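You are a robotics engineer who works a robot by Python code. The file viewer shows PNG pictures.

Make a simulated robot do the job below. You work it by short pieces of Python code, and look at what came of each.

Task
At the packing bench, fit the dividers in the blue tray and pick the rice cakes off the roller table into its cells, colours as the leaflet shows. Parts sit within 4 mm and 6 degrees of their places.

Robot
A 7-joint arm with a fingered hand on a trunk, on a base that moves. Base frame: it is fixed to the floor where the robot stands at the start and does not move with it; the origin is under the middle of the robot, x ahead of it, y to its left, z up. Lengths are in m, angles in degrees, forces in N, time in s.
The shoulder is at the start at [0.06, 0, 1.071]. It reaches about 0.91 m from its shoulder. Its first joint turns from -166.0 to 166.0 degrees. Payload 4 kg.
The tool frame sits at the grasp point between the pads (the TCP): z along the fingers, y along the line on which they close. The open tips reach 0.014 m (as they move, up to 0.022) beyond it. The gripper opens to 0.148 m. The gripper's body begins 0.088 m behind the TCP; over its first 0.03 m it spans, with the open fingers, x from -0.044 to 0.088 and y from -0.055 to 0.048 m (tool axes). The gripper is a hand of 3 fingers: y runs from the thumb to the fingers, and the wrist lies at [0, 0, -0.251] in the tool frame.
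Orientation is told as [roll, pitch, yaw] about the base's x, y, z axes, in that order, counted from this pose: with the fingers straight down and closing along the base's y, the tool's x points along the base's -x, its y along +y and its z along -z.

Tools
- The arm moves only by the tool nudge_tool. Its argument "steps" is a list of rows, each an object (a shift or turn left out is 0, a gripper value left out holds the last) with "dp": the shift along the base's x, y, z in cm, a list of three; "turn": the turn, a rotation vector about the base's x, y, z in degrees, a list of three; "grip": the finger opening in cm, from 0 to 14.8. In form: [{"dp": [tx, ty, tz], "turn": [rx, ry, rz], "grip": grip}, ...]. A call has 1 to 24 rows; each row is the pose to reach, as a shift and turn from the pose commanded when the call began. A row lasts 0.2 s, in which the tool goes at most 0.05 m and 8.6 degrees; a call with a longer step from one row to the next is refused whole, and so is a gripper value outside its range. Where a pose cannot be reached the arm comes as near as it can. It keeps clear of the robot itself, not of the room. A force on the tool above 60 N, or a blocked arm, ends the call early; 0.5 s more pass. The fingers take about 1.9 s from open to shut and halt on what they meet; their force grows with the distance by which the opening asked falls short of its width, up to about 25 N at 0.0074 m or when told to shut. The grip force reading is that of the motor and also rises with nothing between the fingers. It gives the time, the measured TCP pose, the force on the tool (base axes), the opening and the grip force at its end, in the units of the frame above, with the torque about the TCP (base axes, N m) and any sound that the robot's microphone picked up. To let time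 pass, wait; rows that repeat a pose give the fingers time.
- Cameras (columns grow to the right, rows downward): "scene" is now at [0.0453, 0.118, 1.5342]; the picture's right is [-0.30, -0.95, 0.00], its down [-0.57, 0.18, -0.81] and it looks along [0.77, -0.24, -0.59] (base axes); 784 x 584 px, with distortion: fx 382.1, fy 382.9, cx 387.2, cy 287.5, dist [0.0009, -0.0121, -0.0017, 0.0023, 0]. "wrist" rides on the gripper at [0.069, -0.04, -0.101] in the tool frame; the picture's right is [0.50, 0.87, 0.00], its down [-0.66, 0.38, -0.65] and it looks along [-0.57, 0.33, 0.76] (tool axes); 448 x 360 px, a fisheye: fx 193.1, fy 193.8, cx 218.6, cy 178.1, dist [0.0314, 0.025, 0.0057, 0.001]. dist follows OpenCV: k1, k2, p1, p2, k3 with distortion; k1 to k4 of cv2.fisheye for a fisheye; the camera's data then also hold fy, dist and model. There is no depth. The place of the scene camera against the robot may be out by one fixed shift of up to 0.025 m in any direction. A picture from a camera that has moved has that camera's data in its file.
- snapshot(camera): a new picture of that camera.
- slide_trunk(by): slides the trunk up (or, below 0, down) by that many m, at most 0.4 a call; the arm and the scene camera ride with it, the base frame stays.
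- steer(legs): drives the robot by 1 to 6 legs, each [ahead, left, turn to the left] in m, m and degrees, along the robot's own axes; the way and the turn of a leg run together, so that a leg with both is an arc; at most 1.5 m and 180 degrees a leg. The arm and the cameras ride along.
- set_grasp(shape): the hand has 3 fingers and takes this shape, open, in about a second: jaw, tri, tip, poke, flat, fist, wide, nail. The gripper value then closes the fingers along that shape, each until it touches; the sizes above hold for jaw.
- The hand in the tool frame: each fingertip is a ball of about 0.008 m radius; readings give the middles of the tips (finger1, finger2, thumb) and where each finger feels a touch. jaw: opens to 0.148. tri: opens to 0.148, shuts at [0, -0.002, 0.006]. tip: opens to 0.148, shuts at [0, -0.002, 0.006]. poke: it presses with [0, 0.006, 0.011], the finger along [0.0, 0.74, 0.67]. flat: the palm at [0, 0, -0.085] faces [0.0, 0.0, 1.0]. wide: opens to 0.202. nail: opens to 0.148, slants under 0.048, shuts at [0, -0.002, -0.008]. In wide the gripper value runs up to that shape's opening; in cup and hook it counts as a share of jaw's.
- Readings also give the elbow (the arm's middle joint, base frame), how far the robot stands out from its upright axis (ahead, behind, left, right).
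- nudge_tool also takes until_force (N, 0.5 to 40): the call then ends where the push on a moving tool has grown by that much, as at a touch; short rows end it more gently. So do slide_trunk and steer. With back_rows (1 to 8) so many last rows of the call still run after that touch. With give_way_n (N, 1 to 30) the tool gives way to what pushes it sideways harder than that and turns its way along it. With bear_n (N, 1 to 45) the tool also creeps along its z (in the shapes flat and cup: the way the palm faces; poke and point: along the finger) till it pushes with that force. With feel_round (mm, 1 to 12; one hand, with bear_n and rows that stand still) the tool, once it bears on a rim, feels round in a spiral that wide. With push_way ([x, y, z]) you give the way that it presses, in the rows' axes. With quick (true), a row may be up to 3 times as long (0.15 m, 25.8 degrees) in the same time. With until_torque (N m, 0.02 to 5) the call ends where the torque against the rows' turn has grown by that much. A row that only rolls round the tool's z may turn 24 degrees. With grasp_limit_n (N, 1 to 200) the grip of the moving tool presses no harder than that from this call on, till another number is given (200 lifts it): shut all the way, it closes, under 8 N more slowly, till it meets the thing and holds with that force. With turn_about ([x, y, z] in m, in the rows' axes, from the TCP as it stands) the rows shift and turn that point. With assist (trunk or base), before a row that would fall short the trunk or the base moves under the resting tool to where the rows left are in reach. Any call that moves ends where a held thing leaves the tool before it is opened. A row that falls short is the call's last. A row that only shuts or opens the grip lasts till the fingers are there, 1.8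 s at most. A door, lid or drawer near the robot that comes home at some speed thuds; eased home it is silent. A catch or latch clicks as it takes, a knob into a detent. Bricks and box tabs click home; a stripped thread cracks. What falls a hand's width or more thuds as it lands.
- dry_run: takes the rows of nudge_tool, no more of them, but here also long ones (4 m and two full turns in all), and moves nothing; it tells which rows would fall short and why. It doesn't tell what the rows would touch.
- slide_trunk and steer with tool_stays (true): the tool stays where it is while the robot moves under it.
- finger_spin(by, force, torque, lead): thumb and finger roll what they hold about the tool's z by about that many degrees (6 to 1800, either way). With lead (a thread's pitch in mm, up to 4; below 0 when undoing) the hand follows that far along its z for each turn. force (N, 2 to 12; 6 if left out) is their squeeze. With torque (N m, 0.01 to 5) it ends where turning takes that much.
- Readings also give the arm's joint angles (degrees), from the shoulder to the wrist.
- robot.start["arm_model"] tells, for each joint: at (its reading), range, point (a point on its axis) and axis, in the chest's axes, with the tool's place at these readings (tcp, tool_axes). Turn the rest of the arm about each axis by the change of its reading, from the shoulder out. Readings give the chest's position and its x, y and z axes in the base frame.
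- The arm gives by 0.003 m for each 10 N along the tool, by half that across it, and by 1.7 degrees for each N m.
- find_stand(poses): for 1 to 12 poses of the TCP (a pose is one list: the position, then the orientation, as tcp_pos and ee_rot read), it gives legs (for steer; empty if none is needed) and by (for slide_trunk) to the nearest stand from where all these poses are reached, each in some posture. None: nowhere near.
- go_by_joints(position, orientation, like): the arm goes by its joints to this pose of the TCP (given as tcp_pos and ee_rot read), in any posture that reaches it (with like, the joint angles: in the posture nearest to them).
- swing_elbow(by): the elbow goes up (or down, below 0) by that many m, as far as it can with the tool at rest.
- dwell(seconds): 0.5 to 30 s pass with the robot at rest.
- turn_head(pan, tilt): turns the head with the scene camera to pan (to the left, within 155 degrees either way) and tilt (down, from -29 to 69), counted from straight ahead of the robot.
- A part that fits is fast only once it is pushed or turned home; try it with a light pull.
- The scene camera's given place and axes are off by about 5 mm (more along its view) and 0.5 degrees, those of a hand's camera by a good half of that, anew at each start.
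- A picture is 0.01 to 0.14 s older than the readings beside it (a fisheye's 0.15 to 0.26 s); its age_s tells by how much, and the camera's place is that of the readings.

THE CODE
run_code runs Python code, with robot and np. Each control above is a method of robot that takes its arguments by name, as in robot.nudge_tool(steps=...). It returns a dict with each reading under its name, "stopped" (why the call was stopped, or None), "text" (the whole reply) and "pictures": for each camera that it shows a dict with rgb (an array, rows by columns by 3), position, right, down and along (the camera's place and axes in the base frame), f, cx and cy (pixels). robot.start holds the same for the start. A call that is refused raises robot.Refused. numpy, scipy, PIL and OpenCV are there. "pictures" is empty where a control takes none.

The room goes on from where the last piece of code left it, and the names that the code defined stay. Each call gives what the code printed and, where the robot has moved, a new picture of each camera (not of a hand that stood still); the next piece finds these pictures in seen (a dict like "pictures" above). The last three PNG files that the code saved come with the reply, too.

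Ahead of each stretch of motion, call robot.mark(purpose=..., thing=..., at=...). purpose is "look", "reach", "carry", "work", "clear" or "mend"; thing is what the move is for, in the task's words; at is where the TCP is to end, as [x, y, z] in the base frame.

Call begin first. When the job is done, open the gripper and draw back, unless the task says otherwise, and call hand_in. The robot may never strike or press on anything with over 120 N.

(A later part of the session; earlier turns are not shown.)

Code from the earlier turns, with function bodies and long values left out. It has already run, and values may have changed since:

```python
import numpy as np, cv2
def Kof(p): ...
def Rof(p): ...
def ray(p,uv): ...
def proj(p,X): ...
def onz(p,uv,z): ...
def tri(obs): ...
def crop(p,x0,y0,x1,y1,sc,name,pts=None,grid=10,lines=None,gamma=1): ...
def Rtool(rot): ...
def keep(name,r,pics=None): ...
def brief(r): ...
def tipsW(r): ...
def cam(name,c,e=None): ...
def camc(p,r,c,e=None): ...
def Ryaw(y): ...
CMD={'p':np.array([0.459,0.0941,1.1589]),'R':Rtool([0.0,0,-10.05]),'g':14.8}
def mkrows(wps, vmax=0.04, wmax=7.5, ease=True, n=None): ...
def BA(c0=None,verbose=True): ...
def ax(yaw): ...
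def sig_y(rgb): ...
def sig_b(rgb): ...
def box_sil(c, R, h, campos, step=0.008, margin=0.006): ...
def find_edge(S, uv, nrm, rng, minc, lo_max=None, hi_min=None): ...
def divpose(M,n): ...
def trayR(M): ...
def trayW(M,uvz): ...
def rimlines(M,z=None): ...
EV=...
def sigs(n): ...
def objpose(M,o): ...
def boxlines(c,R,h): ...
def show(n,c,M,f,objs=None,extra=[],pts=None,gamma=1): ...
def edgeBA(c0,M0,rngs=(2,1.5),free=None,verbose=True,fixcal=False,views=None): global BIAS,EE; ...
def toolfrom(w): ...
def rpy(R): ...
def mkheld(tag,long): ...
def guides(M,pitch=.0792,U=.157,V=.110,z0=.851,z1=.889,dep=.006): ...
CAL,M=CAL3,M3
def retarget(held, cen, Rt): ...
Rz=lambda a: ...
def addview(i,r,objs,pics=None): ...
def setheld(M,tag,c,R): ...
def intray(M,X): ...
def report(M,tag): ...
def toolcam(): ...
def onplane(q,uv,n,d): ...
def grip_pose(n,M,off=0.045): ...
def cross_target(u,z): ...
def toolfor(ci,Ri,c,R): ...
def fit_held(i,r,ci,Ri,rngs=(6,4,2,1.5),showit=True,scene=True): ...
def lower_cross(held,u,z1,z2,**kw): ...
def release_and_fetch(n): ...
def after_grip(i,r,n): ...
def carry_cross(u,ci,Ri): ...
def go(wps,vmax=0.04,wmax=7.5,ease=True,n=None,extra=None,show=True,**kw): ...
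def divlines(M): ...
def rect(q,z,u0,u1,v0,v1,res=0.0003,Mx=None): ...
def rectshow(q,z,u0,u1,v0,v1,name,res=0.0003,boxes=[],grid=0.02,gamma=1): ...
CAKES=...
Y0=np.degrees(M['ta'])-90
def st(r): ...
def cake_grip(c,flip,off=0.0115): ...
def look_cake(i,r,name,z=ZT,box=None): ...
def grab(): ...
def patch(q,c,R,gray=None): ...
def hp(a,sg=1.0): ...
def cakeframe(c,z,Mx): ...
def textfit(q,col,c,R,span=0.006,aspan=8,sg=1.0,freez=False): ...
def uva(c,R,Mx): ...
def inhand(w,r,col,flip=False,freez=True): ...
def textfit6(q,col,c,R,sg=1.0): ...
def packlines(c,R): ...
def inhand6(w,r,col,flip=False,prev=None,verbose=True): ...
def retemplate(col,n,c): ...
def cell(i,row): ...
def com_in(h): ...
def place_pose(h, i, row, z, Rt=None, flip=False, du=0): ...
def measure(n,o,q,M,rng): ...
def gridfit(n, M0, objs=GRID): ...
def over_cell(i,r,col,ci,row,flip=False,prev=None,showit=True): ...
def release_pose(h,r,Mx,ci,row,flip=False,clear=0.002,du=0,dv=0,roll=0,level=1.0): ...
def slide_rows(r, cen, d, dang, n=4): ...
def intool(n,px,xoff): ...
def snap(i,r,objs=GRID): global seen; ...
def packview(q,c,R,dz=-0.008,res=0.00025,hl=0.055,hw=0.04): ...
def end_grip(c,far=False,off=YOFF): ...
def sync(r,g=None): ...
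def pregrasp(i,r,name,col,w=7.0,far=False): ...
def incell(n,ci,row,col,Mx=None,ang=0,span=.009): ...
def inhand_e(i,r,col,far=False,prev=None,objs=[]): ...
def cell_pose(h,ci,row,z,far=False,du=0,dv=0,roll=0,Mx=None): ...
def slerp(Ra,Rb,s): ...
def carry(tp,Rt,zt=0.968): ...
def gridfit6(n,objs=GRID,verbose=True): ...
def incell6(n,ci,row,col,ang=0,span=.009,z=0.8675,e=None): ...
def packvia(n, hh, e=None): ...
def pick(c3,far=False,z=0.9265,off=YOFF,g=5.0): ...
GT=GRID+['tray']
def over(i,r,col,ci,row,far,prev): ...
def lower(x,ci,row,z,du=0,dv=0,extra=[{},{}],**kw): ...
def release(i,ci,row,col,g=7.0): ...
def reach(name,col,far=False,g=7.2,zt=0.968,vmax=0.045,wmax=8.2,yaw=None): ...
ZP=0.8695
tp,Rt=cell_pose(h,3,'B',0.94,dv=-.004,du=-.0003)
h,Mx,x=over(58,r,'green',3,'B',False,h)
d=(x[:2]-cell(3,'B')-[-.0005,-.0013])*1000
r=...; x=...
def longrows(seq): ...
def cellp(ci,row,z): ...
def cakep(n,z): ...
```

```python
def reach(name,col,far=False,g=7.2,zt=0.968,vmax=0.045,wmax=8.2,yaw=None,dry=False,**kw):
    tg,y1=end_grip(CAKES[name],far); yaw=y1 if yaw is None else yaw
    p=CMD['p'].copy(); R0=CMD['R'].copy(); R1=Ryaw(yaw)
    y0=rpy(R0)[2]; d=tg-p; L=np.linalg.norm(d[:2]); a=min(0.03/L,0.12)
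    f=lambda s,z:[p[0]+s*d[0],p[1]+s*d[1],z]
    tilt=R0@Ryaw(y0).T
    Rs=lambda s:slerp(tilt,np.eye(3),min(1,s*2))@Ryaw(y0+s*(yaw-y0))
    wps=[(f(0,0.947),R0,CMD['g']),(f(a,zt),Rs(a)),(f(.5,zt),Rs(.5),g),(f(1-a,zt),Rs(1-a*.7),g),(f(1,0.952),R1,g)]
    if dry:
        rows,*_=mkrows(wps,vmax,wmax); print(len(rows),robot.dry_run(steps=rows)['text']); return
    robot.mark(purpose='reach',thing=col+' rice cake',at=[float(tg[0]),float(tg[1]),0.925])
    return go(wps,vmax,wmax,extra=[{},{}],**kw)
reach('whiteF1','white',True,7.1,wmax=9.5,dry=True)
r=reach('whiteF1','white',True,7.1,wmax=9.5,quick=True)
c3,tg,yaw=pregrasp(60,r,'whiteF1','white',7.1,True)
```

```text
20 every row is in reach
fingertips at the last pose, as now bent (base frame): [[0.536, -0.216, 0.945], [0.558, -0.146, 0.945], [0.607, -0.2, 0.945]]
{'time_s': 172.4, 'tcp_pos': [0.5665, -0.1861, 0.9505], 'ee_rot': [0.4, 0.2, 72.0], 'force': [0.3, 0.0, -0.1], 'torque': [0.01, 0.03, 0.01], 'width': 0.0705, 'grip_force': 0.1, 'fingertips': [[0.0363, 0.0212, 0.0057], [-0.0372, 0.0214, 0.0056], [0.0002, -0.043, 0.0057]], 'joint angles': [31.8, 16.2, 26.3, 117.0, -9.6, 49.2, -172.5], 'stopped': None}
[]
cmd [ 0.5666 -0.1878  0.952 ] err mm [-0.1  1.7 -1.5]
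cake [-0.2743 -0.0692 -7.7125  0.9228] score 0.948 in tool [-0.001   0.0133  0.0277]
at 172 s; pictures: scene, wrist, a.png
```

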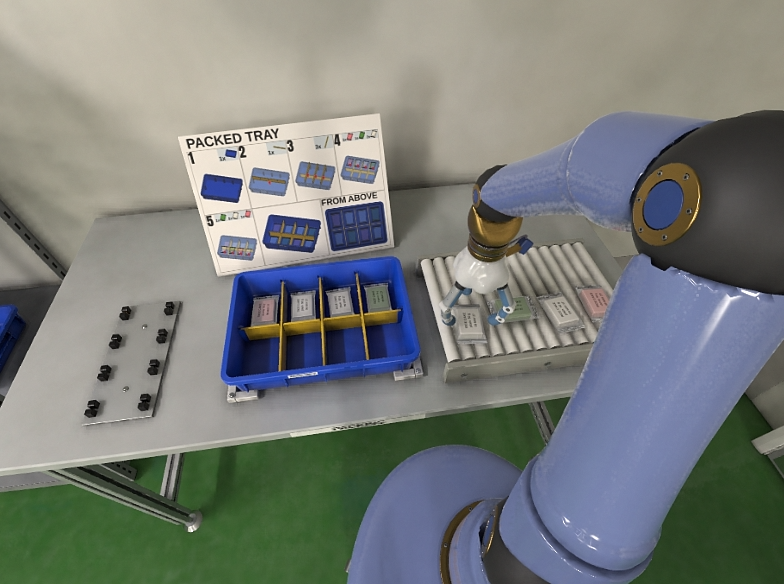

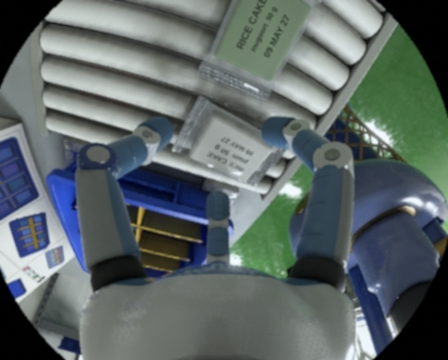

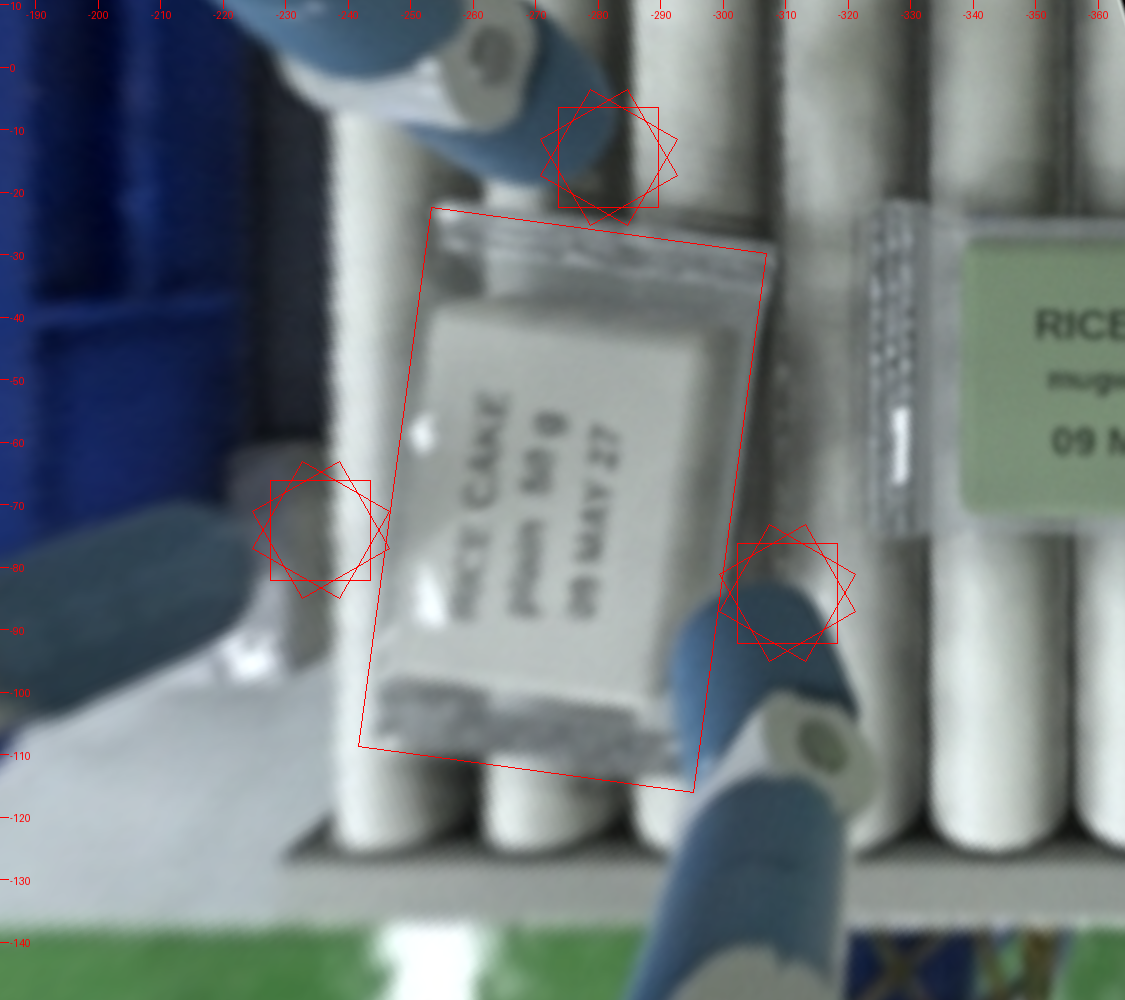

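```python
c3=(c3[0]-.001,c3[1]+.0008,c3[2])
r=pick(c3,True)
h=inhand_e(61,r,'white',True)
tp,Rt=cell_pose(h,0,'F',0.94,True,dv=.003,du=.001)
rows,*_=mkrows(carry(tp,Rt),0.032,6); print(len(rows),robot.dry_run(steps=rows)['text'])
```

```text
{'time_s': 174.1, 'tcp_pos': [0.5678, -0.1862, 0.9245], 'ee_rot': [0.4, 0.1, 71.9], 'force': [1.1, -0.5, 0.4], 'torque': [0.03, -0.01, 0.02], 'width': 0.0705, 'grip_force': 0.0, 'fingertips': [[0.0363, 0.0212, 0.0057], [-0.0372, 0.0214, 0.0056], [0.0002, -0.043, 0.0057]], 'joint angles': [30.7, 19.1, 25.4, 118.5, -11.6, 45.1, -170.6], 'stopped': None}
[]
cmd [ 0.5668 -0.1871  0.9265] err mm [ 1.   0.9 -2. ]
174.1 w 0.0705 F 0.0 force [1.1, -0.5, 0.4] tips [[0.0363, 0.0212, 0.0057], [-0.0372, 0.0214, 0.0056], [0.0002, -0.043, 0.0057]] touch None
175.2 w 0.058 F 6.1 force [0.11, -0.02, -0.11] tips [[0.0329, 0.0179, 0.006], [-0.033, 0.019, 0.006], [-0.0003, -0.0364, 0.0066]] touch [[0.0274, 0.0185, 0.0052], [-0.0262, 0.0183, 0.0057], [0.0003, -0.0301, 0.0048]]
in hand [-0.0003  0.0137  0.0004] [-0.86  3.03 -2.95] 0.741
15 every row is in reach
fingertips at the last pose, as now bent (base frame): [[0.63, 0.173, 0.933], [0.644, 0.237, 0.933], [0.69, 0.192, 0.933]]
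at 175 s; pictures: scene, wrist
```

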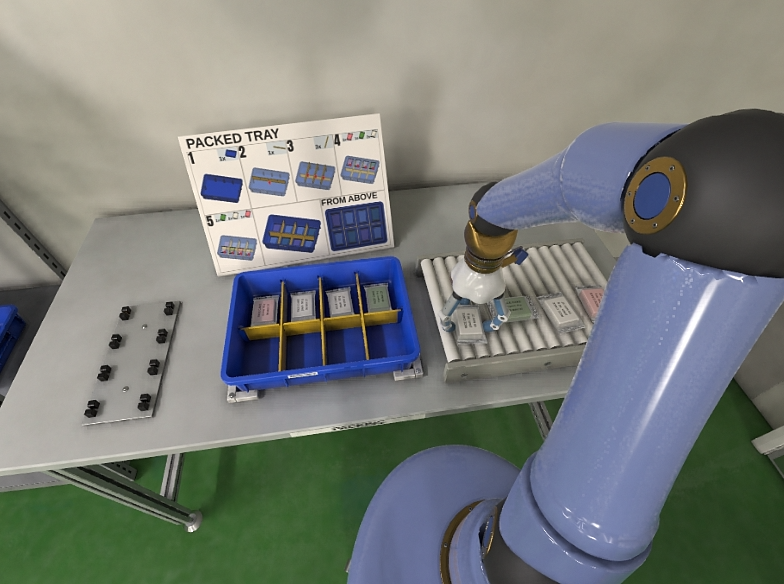

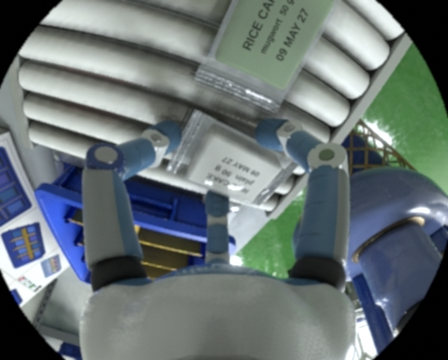

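```python
def hnom(far,a=-1.0):
    s=-1 if far else 1
    return np.array([-.0007,.0135,.0008]),Rz(np.radians(a))@np.array([[0,s,0],[s,0,0],[0,0,-1.]])
h=hnom(True)
tp,Rt=cell_pose(h,0,'F',0.94,True,dv=.0005,du=.001)
robot.mark(purpose='carry',thing='white rice cake',at=[float(tp[0]),float(tp[1]),0.931])
r=go(carry(tp,Rt),0.032,6,extra=[{},{}]); st(r)
h,Mx,x=over(62,r,'white',0,'F',True,h)
```

```text
{'time_s': 178.9, 'tcp_pos': [0.6522, 0.2001, 0.9376], 'ee_rot': [0.1, -0.4, 78.4], 'force': [0.2, -0.7, -0.8], 'torque': [-0.02, 0.03, -0.04], 'width': 0.0576, 'grip_force': 6.2, 'fingertips': [[0.0329, 0.0194, 0.0053], [-0.033, 0.019, 0.006], [-0.0003, -0.0352, 0.0064]], 'touch': [[0.0278, 0.0186, 0.0057], [-0.0264, 0.0191, 0.0058], [0.0005, -0.029, 0.0064]], 'joint angles': [-18.2, 39.1, 33.3, 86.6, -23.0, 61.1, -122.0], 'stopped': None}
[]
cmd [0.6518 0.2001 0.94  ] err mm [ 0.4  0.  -2.4]
178.9 w 0.0576 F 6.2 force [0.27, -0.17, -0.84] tips [[0.0329, 0.0194, 0.0053], [-0.033, 0.019, 0.006], [-0.0003, -0.0352, 0.0064]] touch [[0.0278, 0.0186, 0.0057], [-0.0264, 0.0191, 0.0058], [0.0005, -0.029, 0.0064]]
in hand [-0.0013  0.0157  0.0022] [ 0.4  -2.24 -1.57] 0.746
w62 cam fix [-0.  -1.2 -0.2  1.7  0.7 -2.2] n 63 med 0.14
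pack off its cell: du,dv mm [ 3.1 -0.7] angle 0.09 z 0.9278 tilt [-2.5 -0.1]
w62 grid: du,dv mm [1.1 0.2] dyaw 0.23 n 39 med 0.12
  camera held fixed: [ 3.2 -0.6]
at 179 s; pictures: scene, wrist, a.png
```

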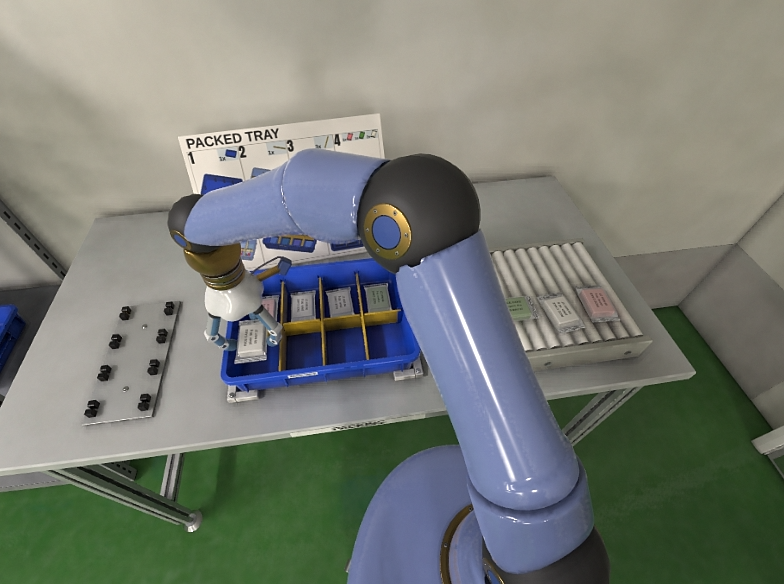

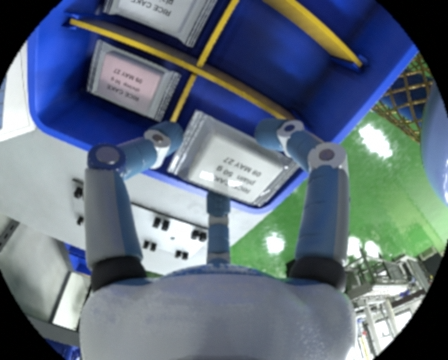

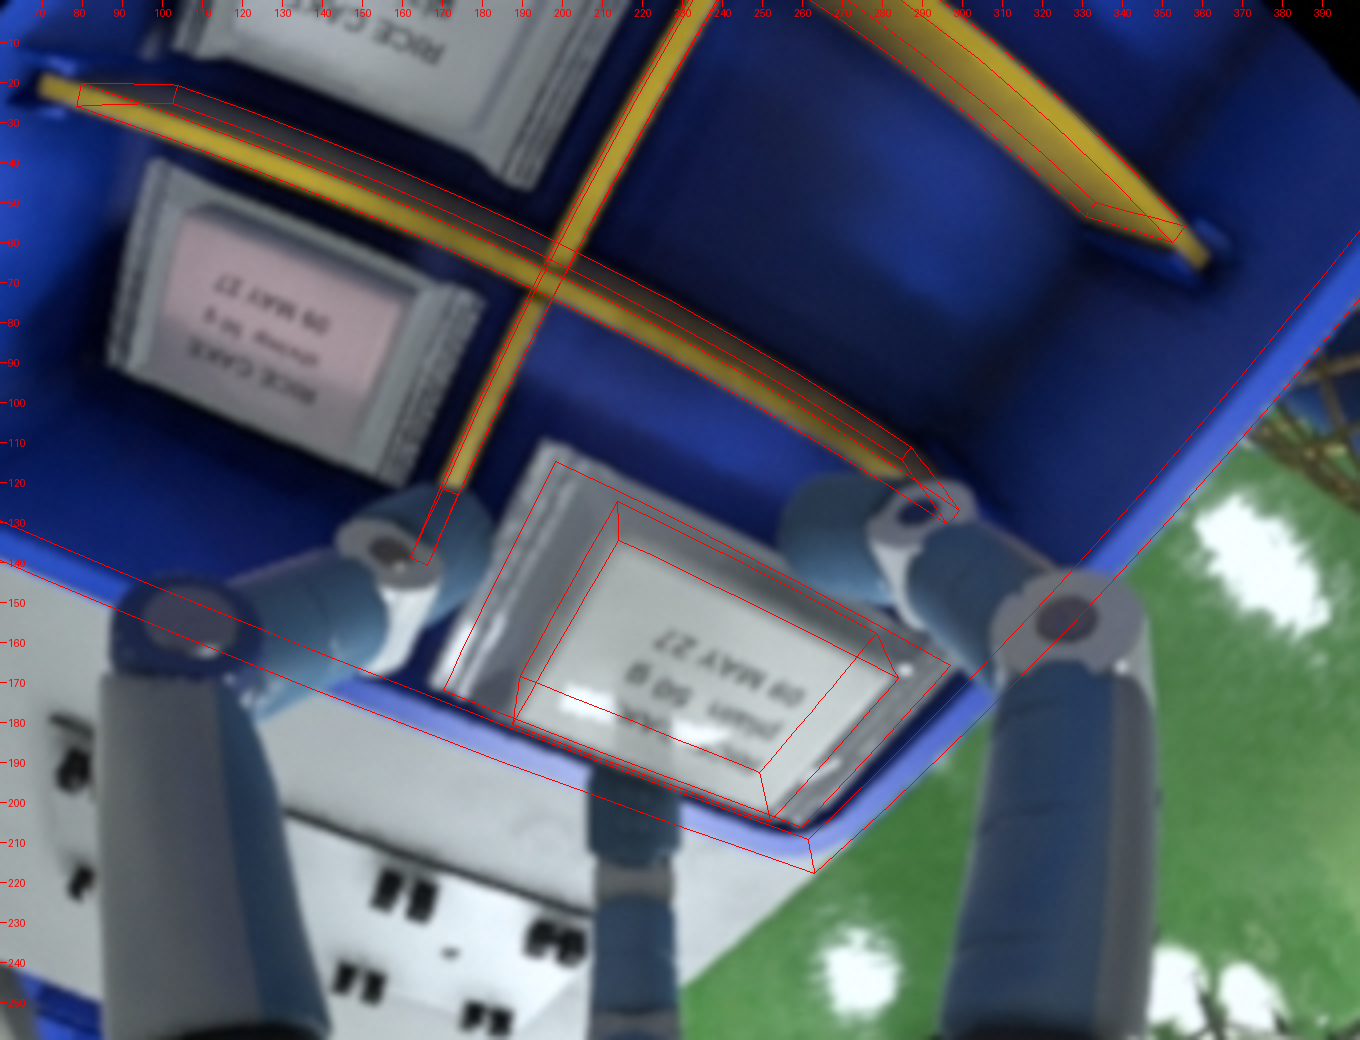

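```python
_patch=patch
def patch(q,c,R,gray=None):
    a=_patch(q,c,R,gray); return np.minimum(a,np.percentile(a,70)+3)
hh=hnom(True,-1.44); hh=(np.array([-.0007,.0143,.0006]),hh[1])
c,R,x0=packvia('w62',hh,EE['w62']); print('nominal',np.round((x0[:2]-cell(0,'F'))*1000,1),x0[2:])
h,Mx,x=over(62,r,'white',0,'F',True,hh)
e=gridfit6('p62',GT); c2,R2,sc=textfit(cam('p62',CAL,e),'white',c+[0,0,.002],R,span=.003,aspan=4); x2=uva(c2,R2,M); print('scene',np.round((x2[:2]-cell(0,'F'))*1000,1),x2[2:],sc)
_=incell6('w62',0,'B','pink',z=ZP,e=EE['w62'])
for ci,col in((1,'white'),(2,'white'),(3,'green')): _=incell6('p62',ci,'B',col,z=ZP,e=e)
```

```text
nominal [2.1 0.7] [-0.0289  0.9294]
in hand [-0.0002  0.0148  0.0007] [ 1.34 -0.78 -1.17] 0.861
w62 cam fix [ 0.1 -1.1 -0.2  0.9  0.8 -2.8] n 69 med 0.14
pack off its cell: du,dv mm [1.8 0.5] angle -0.34 z 0.9294 tilt [-1.  -1.1]
w62 grid: du,dv mm [1.1 0.2] dyaw 0.25 n 46 med 0.13
  camera held fixed: [1.9 0.5]
p62 cam fix [ 0.5  0.4 -0.6 -0.1 -0.7 -0.9] n 94 med 0.1
scene [0.4 0.3] [0.2317 0.9394] 0.9458792209625244
w62 B 1 pink du,dv mm [2.1 0.2] angle -1.4 score 0.955 | free z 0.8653 [3.9 1.6]
p62 B 2 white du,dv mm [1.4 1.5] angle 0.4 score 0.924 | free z 0.8634 [2.4 6.3]
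p62 B 3 white du,dv mm [ 2.  -1.9] angle 3.6 score 0.929 | free z 0.8628 [2.3 3.3]
p62 B 4 green du,dv mm [ 0.4 -0.3] angle 0.2 score 0.945 | free z 0.8637 [-0.1  4.2]
at 179 s; pictures: a.png
```

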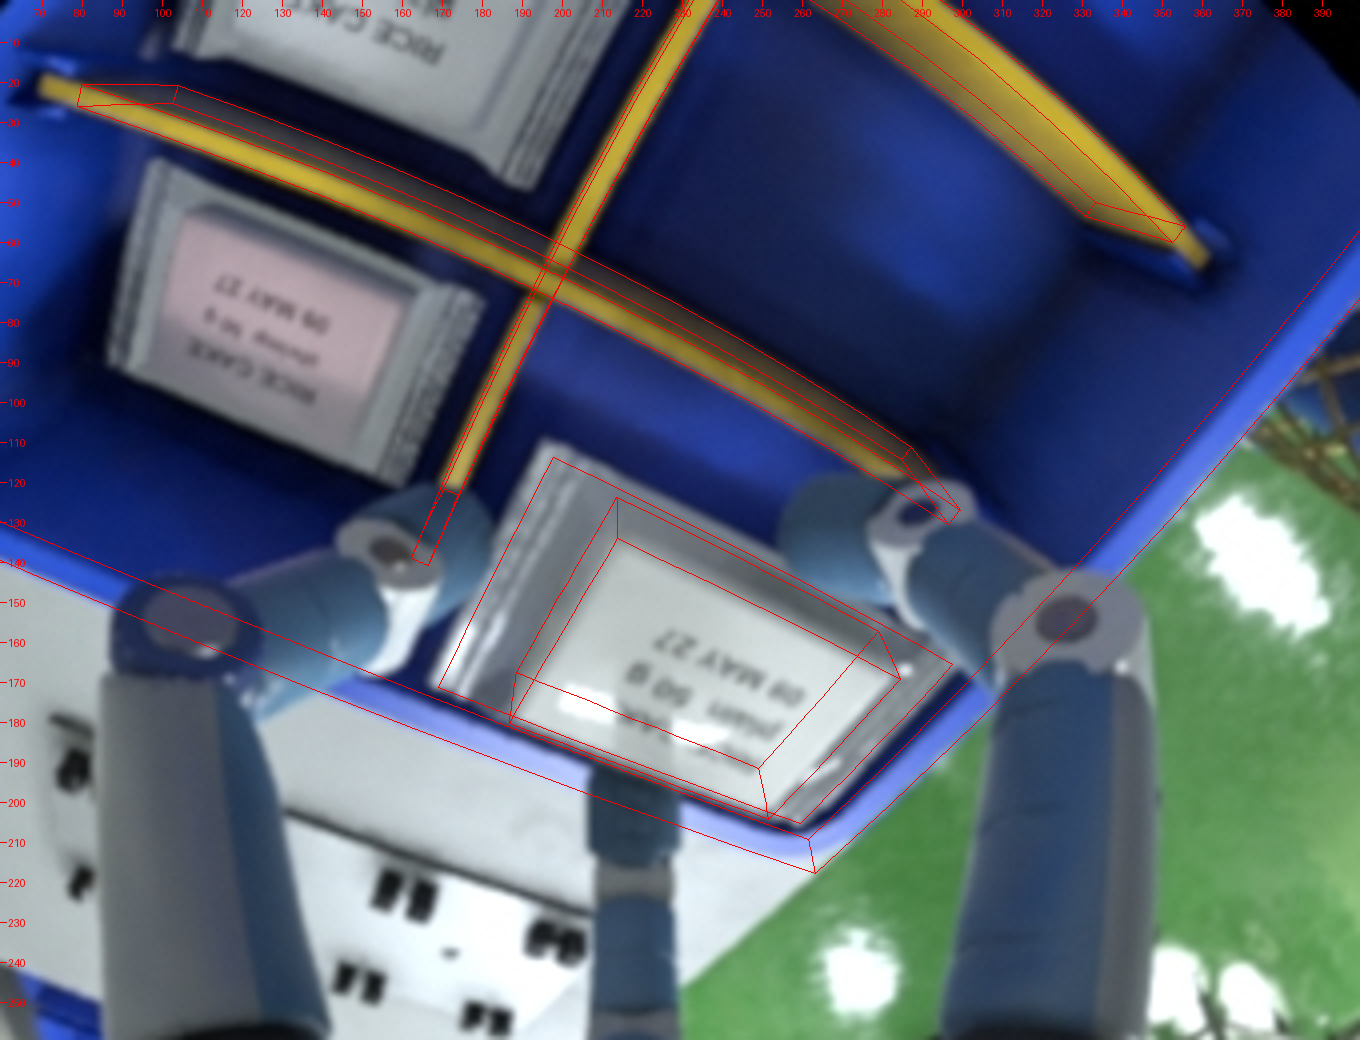

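```python
def release(i,ci,row,col,g=7.0):
    robot.mark(purpose='clear',thing=col+' rice cake',at=[float(v) for v in CMD['p']])
    r=robot.nudge_tool(steps=[{'grip':g},{'grip':g}]); CMD['g']=g; st(r); print([l for l in r['text'].split('\n') if 'sound' in l.lower() or 'heard' in l or 'stopped' in l])
    n='w%s'%i; snap(i,r,GT); e=gridfit6(n,GT); c,R,x=incell6(n,ci,row,col,e=e,z=ZP)
    _,_,x_=packvia(n,h,e); print('at release',np.round((x_[:2]-cell(ci,row))*1000,1),x_[2:])
    show(n,CAL,M,(60,0,400,260,4,'a.png'),extra=packlines(c,R)); return r,x
r=lower(x,0,'F',0.9328,du=.0006,dv=.0013,until_force=3); st(r)
h,Mx,x=over(63,r,'white',0,'F',True,h)
d=(x[:2]-cell(0,'F')-[.0007,.0012])*1000
if np.linalg.norm(d)<1.8 and not r['stopped']: r,x=release(64,0,'F','white',6.9)
```

```text
{'time_s': 179.9, 'tcp_pos': [0.653, 0.2, 0.9318], 'ee_rot': [0.1, -0.3, 79.0], 'force': [-0.1, 0.6, -0.3], 'torque': [-0.01, -0.02, 0.01], 'width': 0.0576, 'grip_force': 5.3, 'fingertips': [[0.0329, 0.0194, 0.0053], [-0.033, 0.019, 0.006], [-0.0003, -0.0352, 0.0064]], 'touch': [[0.0274, 0.019, 0.0062], [-0.027, 0.0196, 0.0059], [0.0009, -0.0298, 0.0058]], 'joint angles': [-18.1, 39.7, 33.2, 87.0, -23.5, 60.3, -122.5], 'stopped': None}
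[]
cmd [0.6524 0.1988 0.9328] err mm [ 0.6  1.2 -1. ]
179.9 w 0.0576 F 5.3 force [-0.21, -0.35, -0.22] tips [[0.0329, 0.0194, 0.0053], [-0.033, 0.019, 0.006], [-0.0003, -0.0352, 0.0064]] touch [[0.0274, 0.019, 0.0062], [-0.027, 0.0196, 0.0059], [0.0009, -0.0298, 0.0058]]
in hand [-0.0006  0.015   0.0007] [ 0.98 -0.81 -1.18] 0.876
w63 cam fix [ 0.4 -0.8  0.7 -0.1  1.2 -1.8] n 55 med 0.14
pack off its cell: du,dv mm [0.4 1. ] angle 0.22 z 0.9226 tilt [-1.1 -0.7]
w63 grid: du,dv mm [ 0.8 -0.4] dyaw 0.03 n 33 med 0.19
  camera held fixed: [0.3 0.8]
181.3 w 0.0684 F 0.0 force [-0.12, 0.19, -0.34] tips [[0.0364, 0.0209, 0.0065], [-0.0361, 0.0219, 0.0066], [-0.0001, -0.0423, 0.0066]] touch None
[]
w64 cam fix [ 0.2 -1.   0.3  0.1  2.2 -1. ] n 59 med 0.13
w64 F 1 white du,dv mm [-0.3 -1.1] angle 2.1 score 0.916 | free z 0.8652 [ 1.6 -2.6]
at release [0.4 1. ] [0.2128 0.9226]
at 181 s; pictures: scene, wrist, a.png
```

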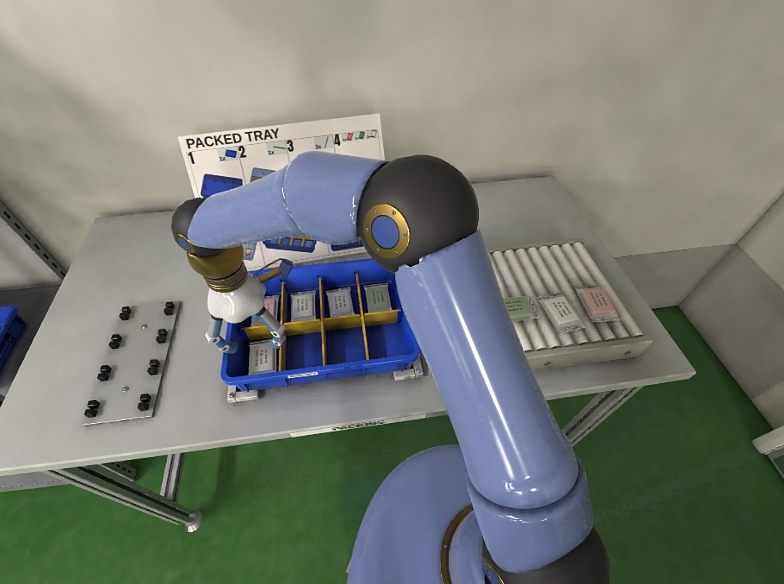

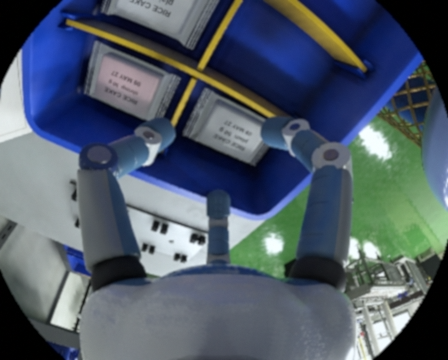

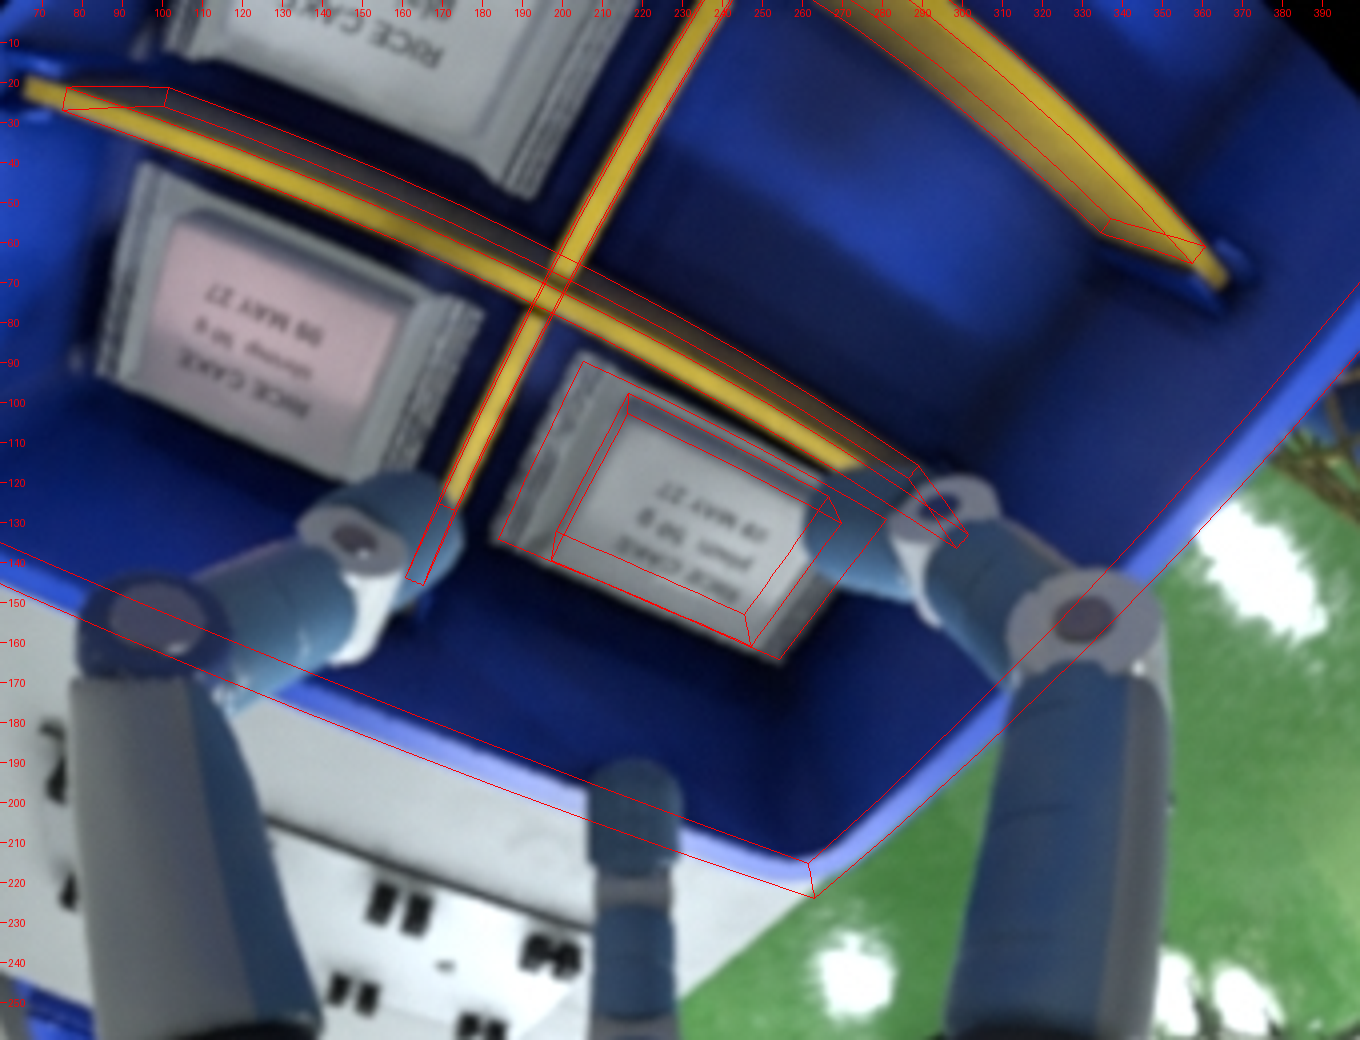

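```python
reach('whiteF3','white',True,7.0,dry=True)
r=reach('whiteF3','white',True,7.0); print(r['elbow'])
c3,tg,yaw=pregrasp(65,r,'whiteF3','white',7.0,True)
EV['p65']=GT; e=gridfit6('p65',GT); _=incell6('p65',0,'F','white',z=ZP,e=e)
```

```text
15 every row is in reach
fingertips at the last pose, as now bent (base frame): [[0.512, -0.396, 0.945], [0.518, -0.324, 0.945], [0.578, -0.365, 0.945]]
{'time_s': 185.0, 'tcp_pos': [0.5362, -0.362, 0.9507], 'ee_rot': [0.2, 0.0, 85.2], 'force': [0.5, -0.5, 0.3], 'torque': [-0.01, 0.04, -0.04], 'width': 0.0694, 'grip_force': 0.0, 'fingertips': [[0.0372, 0.0205, 0.0062], [-0.0361, 0.0219, 0.0066], [-0.0001, -0.0426, 0.006]], 'joint angles': [84.5, 57.2, 83.6, 103.2, -58.8, 77.7, -172.4], 'stopped': None}
[]
cmd [ 0.5356 -0.3623  0.952 ] err mm [ 0.6  0.3 -1.3]
[0.2163, -0.3456, 1.2541]
cake [-0.4542 -0.068   6.4393  0.9228] score 0.985 in tool [-0.0015  0.0136  0.0276]
p65 cam fix [ 0.1  0.9 -0.3 -0.5 -1.1 -0. ] n 196 med 0.1
p65 F 1 white du,dv mm [-0.2 -1.2] angle 1.7 score 0.93 | free z 0.8549 [4.  7.7]
at 185 s; pictures: scene, wrist, a.png
```

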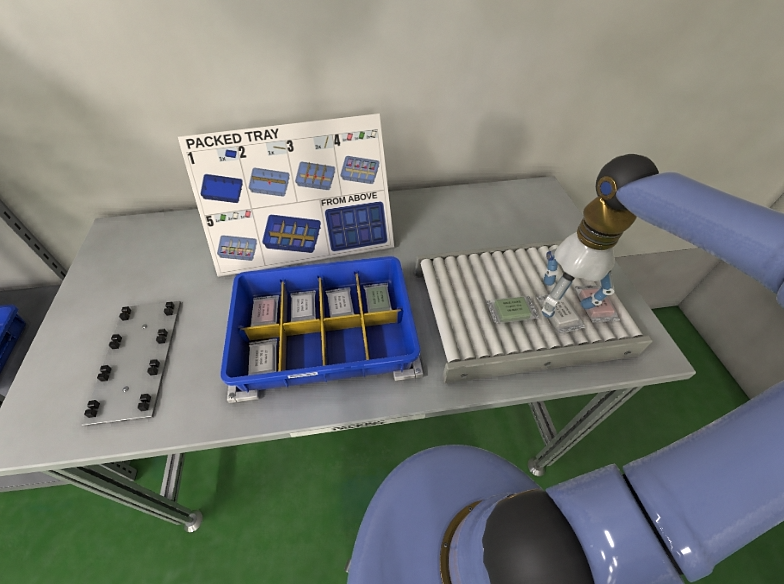

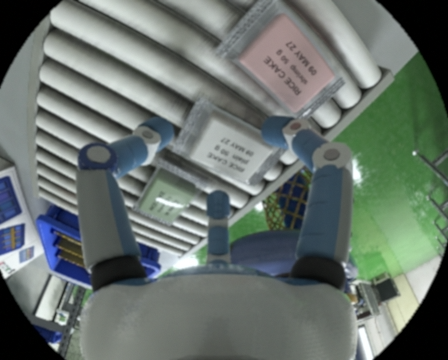

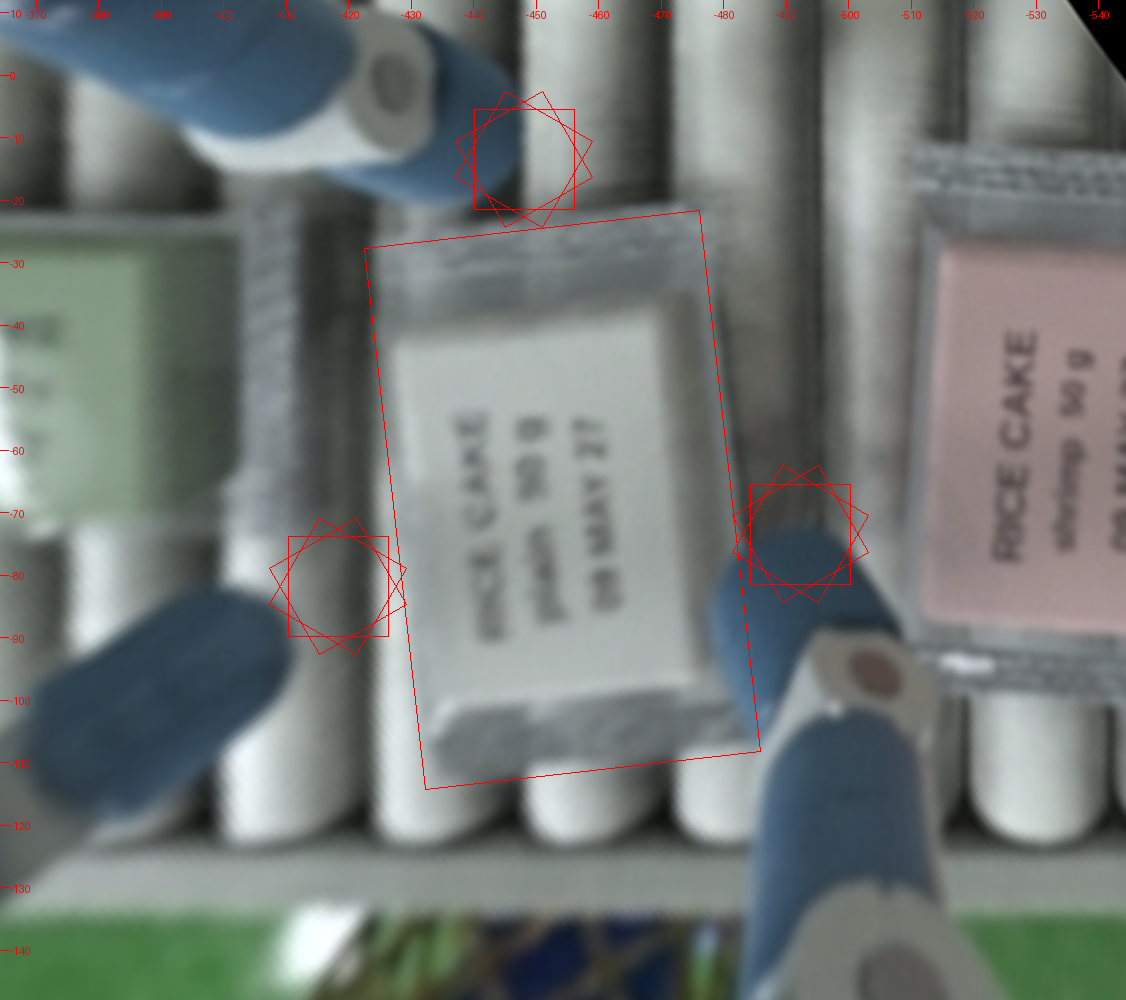

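```python
c3=(c3[0]-.0015,c3[1],c3[2])
r=pick(c3,True)
h=inhand_e(66,r,'white',True)
```

```text
{'time_s': 186.6, 'tcp_pos': [0.537, -0.3624, 0.9272], 'ee_rot': [0.3, 0.1, 85.7], 'force': [-0.4, 0.4, 0.3], 'torque': [-0.03, 0.02, 0.02], 'width': 0.0694, 'grip_force': 0.0, 'fingertips': [[0.0372, 0.0205, 0.0062], [-0.0361, 0.0219, 0.0066], [-0.0001, -0.0426, 0.006]], 'touch': [[0.0532, 0.0293, -0.0038], None, None], 'joint angles': [83.8, 58.7, 81.0, 104.8, -61.0, 75.0, -171.7], 'stopped': None}
[]
cmd [ 0.5357 -0.3619  0.9265] err mm [ 1.3 -0.5  0.7]
186.6 w 0.0694 F 0.0 force [-0.4, 0.4, 0.3] tips [[0.0372, 0.0205, 0.0062], [-0.0361, 0.0219, 0.0066], [-0.0001, -0.0426, 0.006]] touch [[0.0532, 0.0293, -0.0038], None, None]
187.7 w 0.0594 F 5.7 force [-0.09, 0.24, 0.56] tips [[0.0331, 0.0179, 0.0062], [-0.0323, 0.0182, 0.0064], [-0.0001, -0.0361, 0.0056]] touch [[0.0275, 0.0184, 0.0061], [-0.0271, 0.0182, 0.0052], [-0.0003, -0.0303, 0.0049]]
in hand [-0.0006  0.0147  0.0004] [ 0.78 -0.32  0.29] 0.983
at 188 s; pictures: scene, wrist
```

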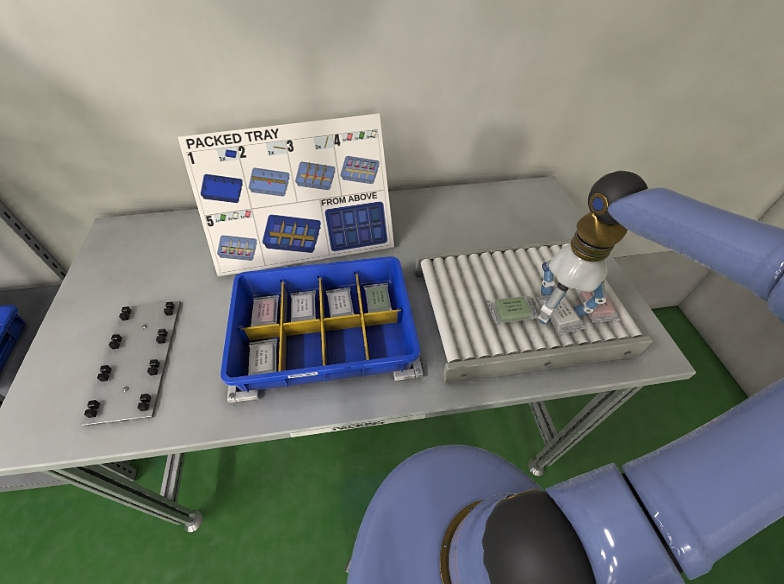

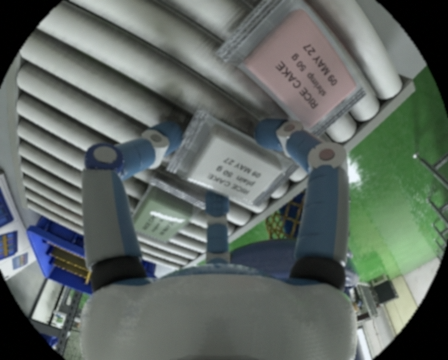

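```python
tp,Rt=cell_pose(h,3,'F',0.94,True,dv=.001,du=.001)
rows,*_=mkrows(carry(tp,Rt),0.03,6); print(len(rows),robot.dry_run(steps=rows)['text'].split('\n')[0])
robot.mark(purpose='carry',thing='white rice cake',at=[float(tp[0]),float(tp[1]),0.931])
r=go(carry(tp,Rt),0.03,6,extra=[{},{}]); st(r)
h,Mx,x=over(67,r,'white',3,'F',True,h)
```

```text
14 every row is in reach
{'time_s': 191.0, 'tcp_pos': [0.613, -0.034, 0.9398], 'ee_rot': [0.4, 0.2, 79.9], 'force': [-0.6, -0.8, -0.5], 'torque': [0.0, 0.01, -0.01], 'width': 0.0588, 'grip_force': 5.5, 'fingertips': [[0.0334, 0.0185, 0.0056], [-0.033, 0.0181, 0.0053], [0.0002, -0.0349, 0.0047]], 'touch': [[0.0268, 0.0193, 0.006], [-0.0271, 0.0188, 0.0052], [0.0006, -0.0288, 0.0043]], 'joint angles': [42.4, 47.0, 78.6, 112.7, -51.0, 67.0, -122.9], 'stopped': None}
[]
cmd [ 0.6112 -0.0345  0.94  ] err mm [ 1.8  0.5 -0.2]
191.0 w 0.0588 F 5.5 force [0.4, -0.1, -1.16] tips [[0.0334, 0.0185, 0.0056], [-0.033, 0.0181, 0.0053], [0.0002, -0.0349, 0.0047]] touch [[0.0268, 0.0193, 0.006], [-0.0271, 0.0188, 0.0052], [0.0006, -0.0288, 0.0043]]
in hand [-0.0008  0.016   0.0012] [ 0.83 -0.09  0.19] 0.949
w67 cam fix [-2.4  0.4  0.2 -7.3  1.8  0.6] n 82 med 0.28
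pack off its cell: du,dv mm [ 1.5 -0.5] angle -0.13 z 0.9288 tilt [ 0.3 -0.5]
w67 grid: du,dv mm [1.4 2. ] dyaw -0.42 n 42 med 0.46
  camera held fixed: [0.3 0.2]
at 191 s; pictures: scene, wrist, a.png
```

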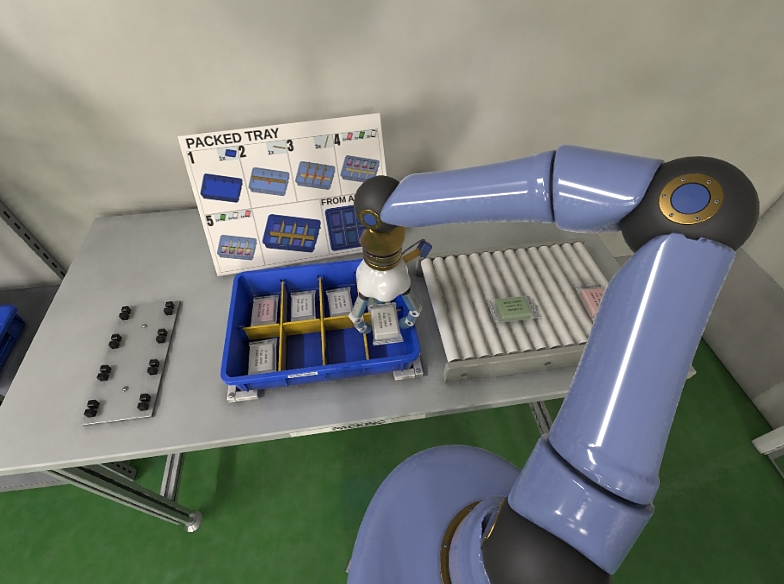

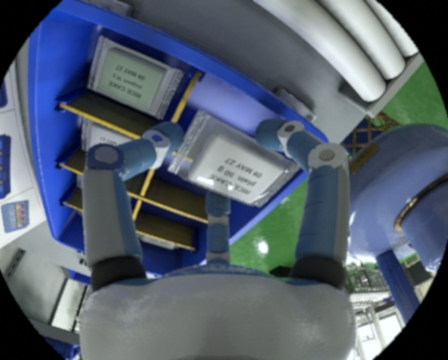

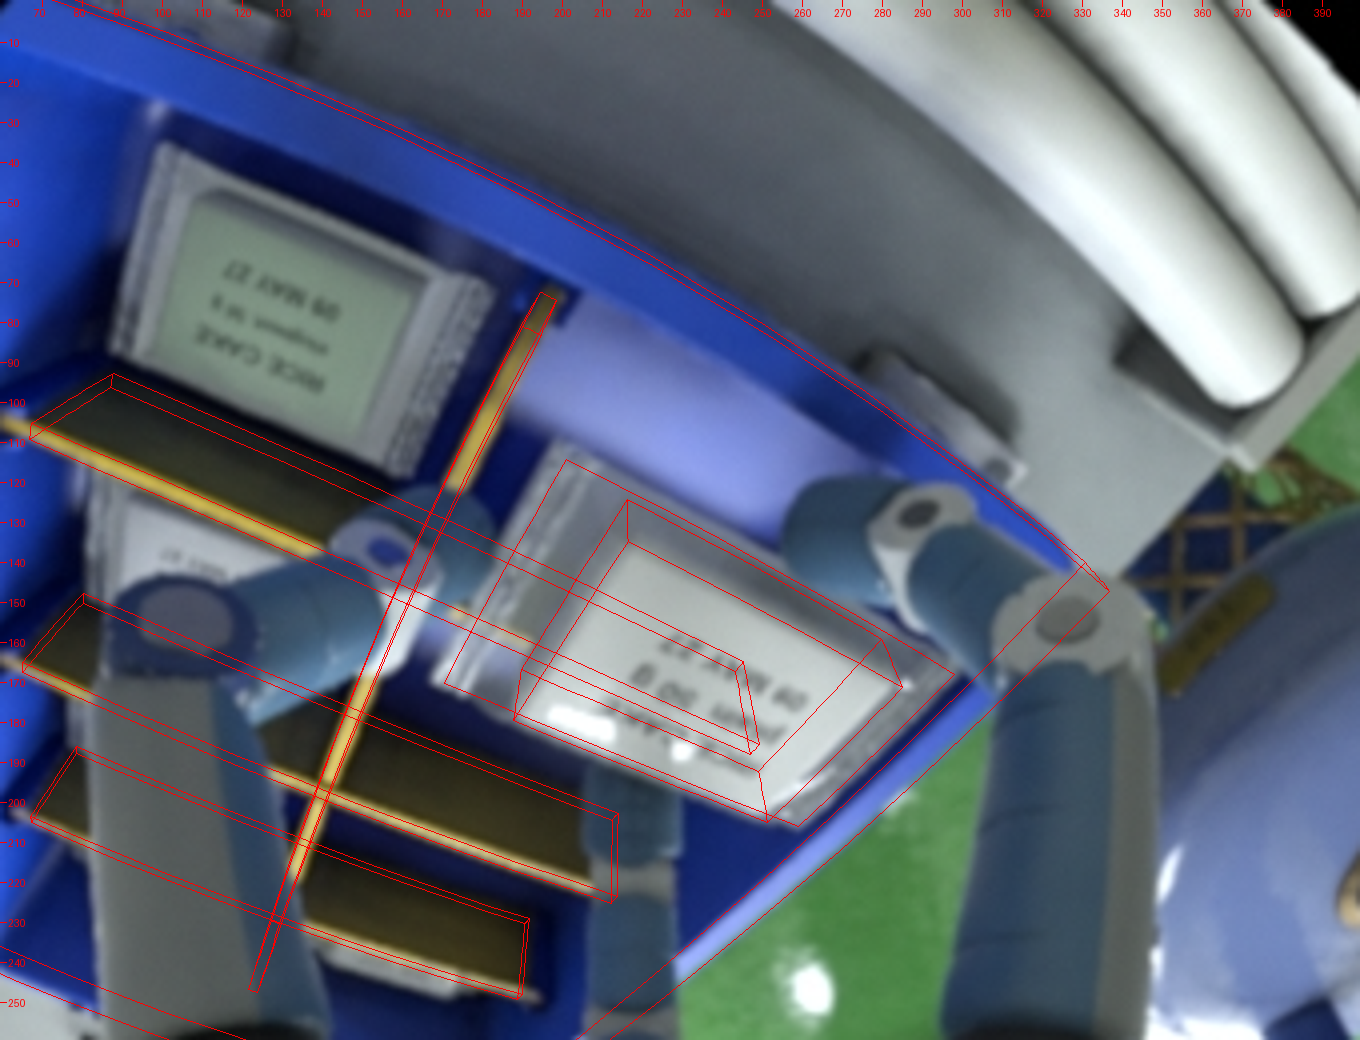

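```python
def scenecheck(i,col,ci,row):
    c,R,_=packvia('w%s'%i,h,EE['w%s'%i]); e=gridfit6('p%s'%i,GT); c2,R2,sc=textfit(cam('p%s'%i,CAL,e),col,c+[0,0,.002],R,span=.003,aspan=4); x2=uva(c2,R2,M); print('scene',np.round((x2[:2]-cell(ci,row))*1000,1),x2[2:],round(sc,3))
scenecheck(67,'white',3,'F'); _=incell6('w67',3,'B','green',z=ZP,e=EE['w67'])
r=lower(x,3,'F',0.932,du=.001,dv=.0017,until_force=3); st(r)
h,Mx,x=over(68,r,'white',3,'F',True,h)
scenecheck(68,'white',3,'F'); _=incell6('w68',3,'B','green',z=ZP,e=EE['w68'])
```

```text
p67 cam fix [-0.1 -0.3 -0.1  0.2  0.2 -1.2] n 128 med 0.12
scene [0.6 1.6] [-0.1245  0.9388] 0.944
w67 B 4 green du,dv mm [-0.1 -0.7] angle 0.3 score 0.975 | free z 0.8664 [1.1 0.3]
{'time_s': 192.0, 'tcp_pos': [0.6139, -0.0343, 0.9299], 'ee_rot': [0.3, 0.1, 79.9], 'force': [-0.4, -0.8, -1.2], 'torque': [0.02, 0.01, -0.03], 'width': 0.0588, 'grip_force': 5.8, 'fingertips': [[0.0334, 0.0185, 0.0056], [-0.033, 0.0181, 0.0053], [0.0002, -0.0349, 0.0047]], 'touch': [[0.027, 0.0187, 0.0062], [-0.0271, 0.0187, 0.006], [0.0004, -0.0295, 0.005]], 'joint angles': [41.8, 47.6, 77.5, 112.8, -51.9, 66.2, -122.7], 'stopped': None}
[]
cmd [ 0.6132 -0.0353  0.932 ] err mm [ 0.7  1.  -2.1]
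192.0 w 0.0588 F 5.8 force [0.1, -0.06, -0.76] tips [[0.0334, 0.0185, 0.0056], [-0.033, 0.0181, 0.0053], [0.0002, -0.0349, 0.0047]] touch [[0.027, 0.0187, 0.0062], [-0.0271, 0.0187, 0.006], [0.0004, -0.0295, 0.005]]
in hand [-0.0008  0.016   0.0012] [ 0.83 -0.09  0.19] 0.948
w68 cam fix [-0.1 -0.3 -0.3  2.   0.9 -1.1] n 65 med 0.19
pack off its cell: du,dv mm [1.4 3. ] angle -0.08 z 0.921 tilt [-0.  -0.3]
w68 grid: du,dv mm [0.6 0.1] dyaw -0.2 n 30 med 0.3
  camera held fixed: [0.7 3.4]
p68 cam fix [-0.2 -0.3  0.2  0.3  0.1 -1.2] n 126 med 0.11
scene [0.1 4. ] [0.3814 0.931 ] 0.947
w68 B 4 green du,dv mm [ 0.2 -0.4] angle 0.3 score 0.972 | free z 0.8665 [1.4 0.6]
at 192 s; pictures: scene, wrist, a.png
```

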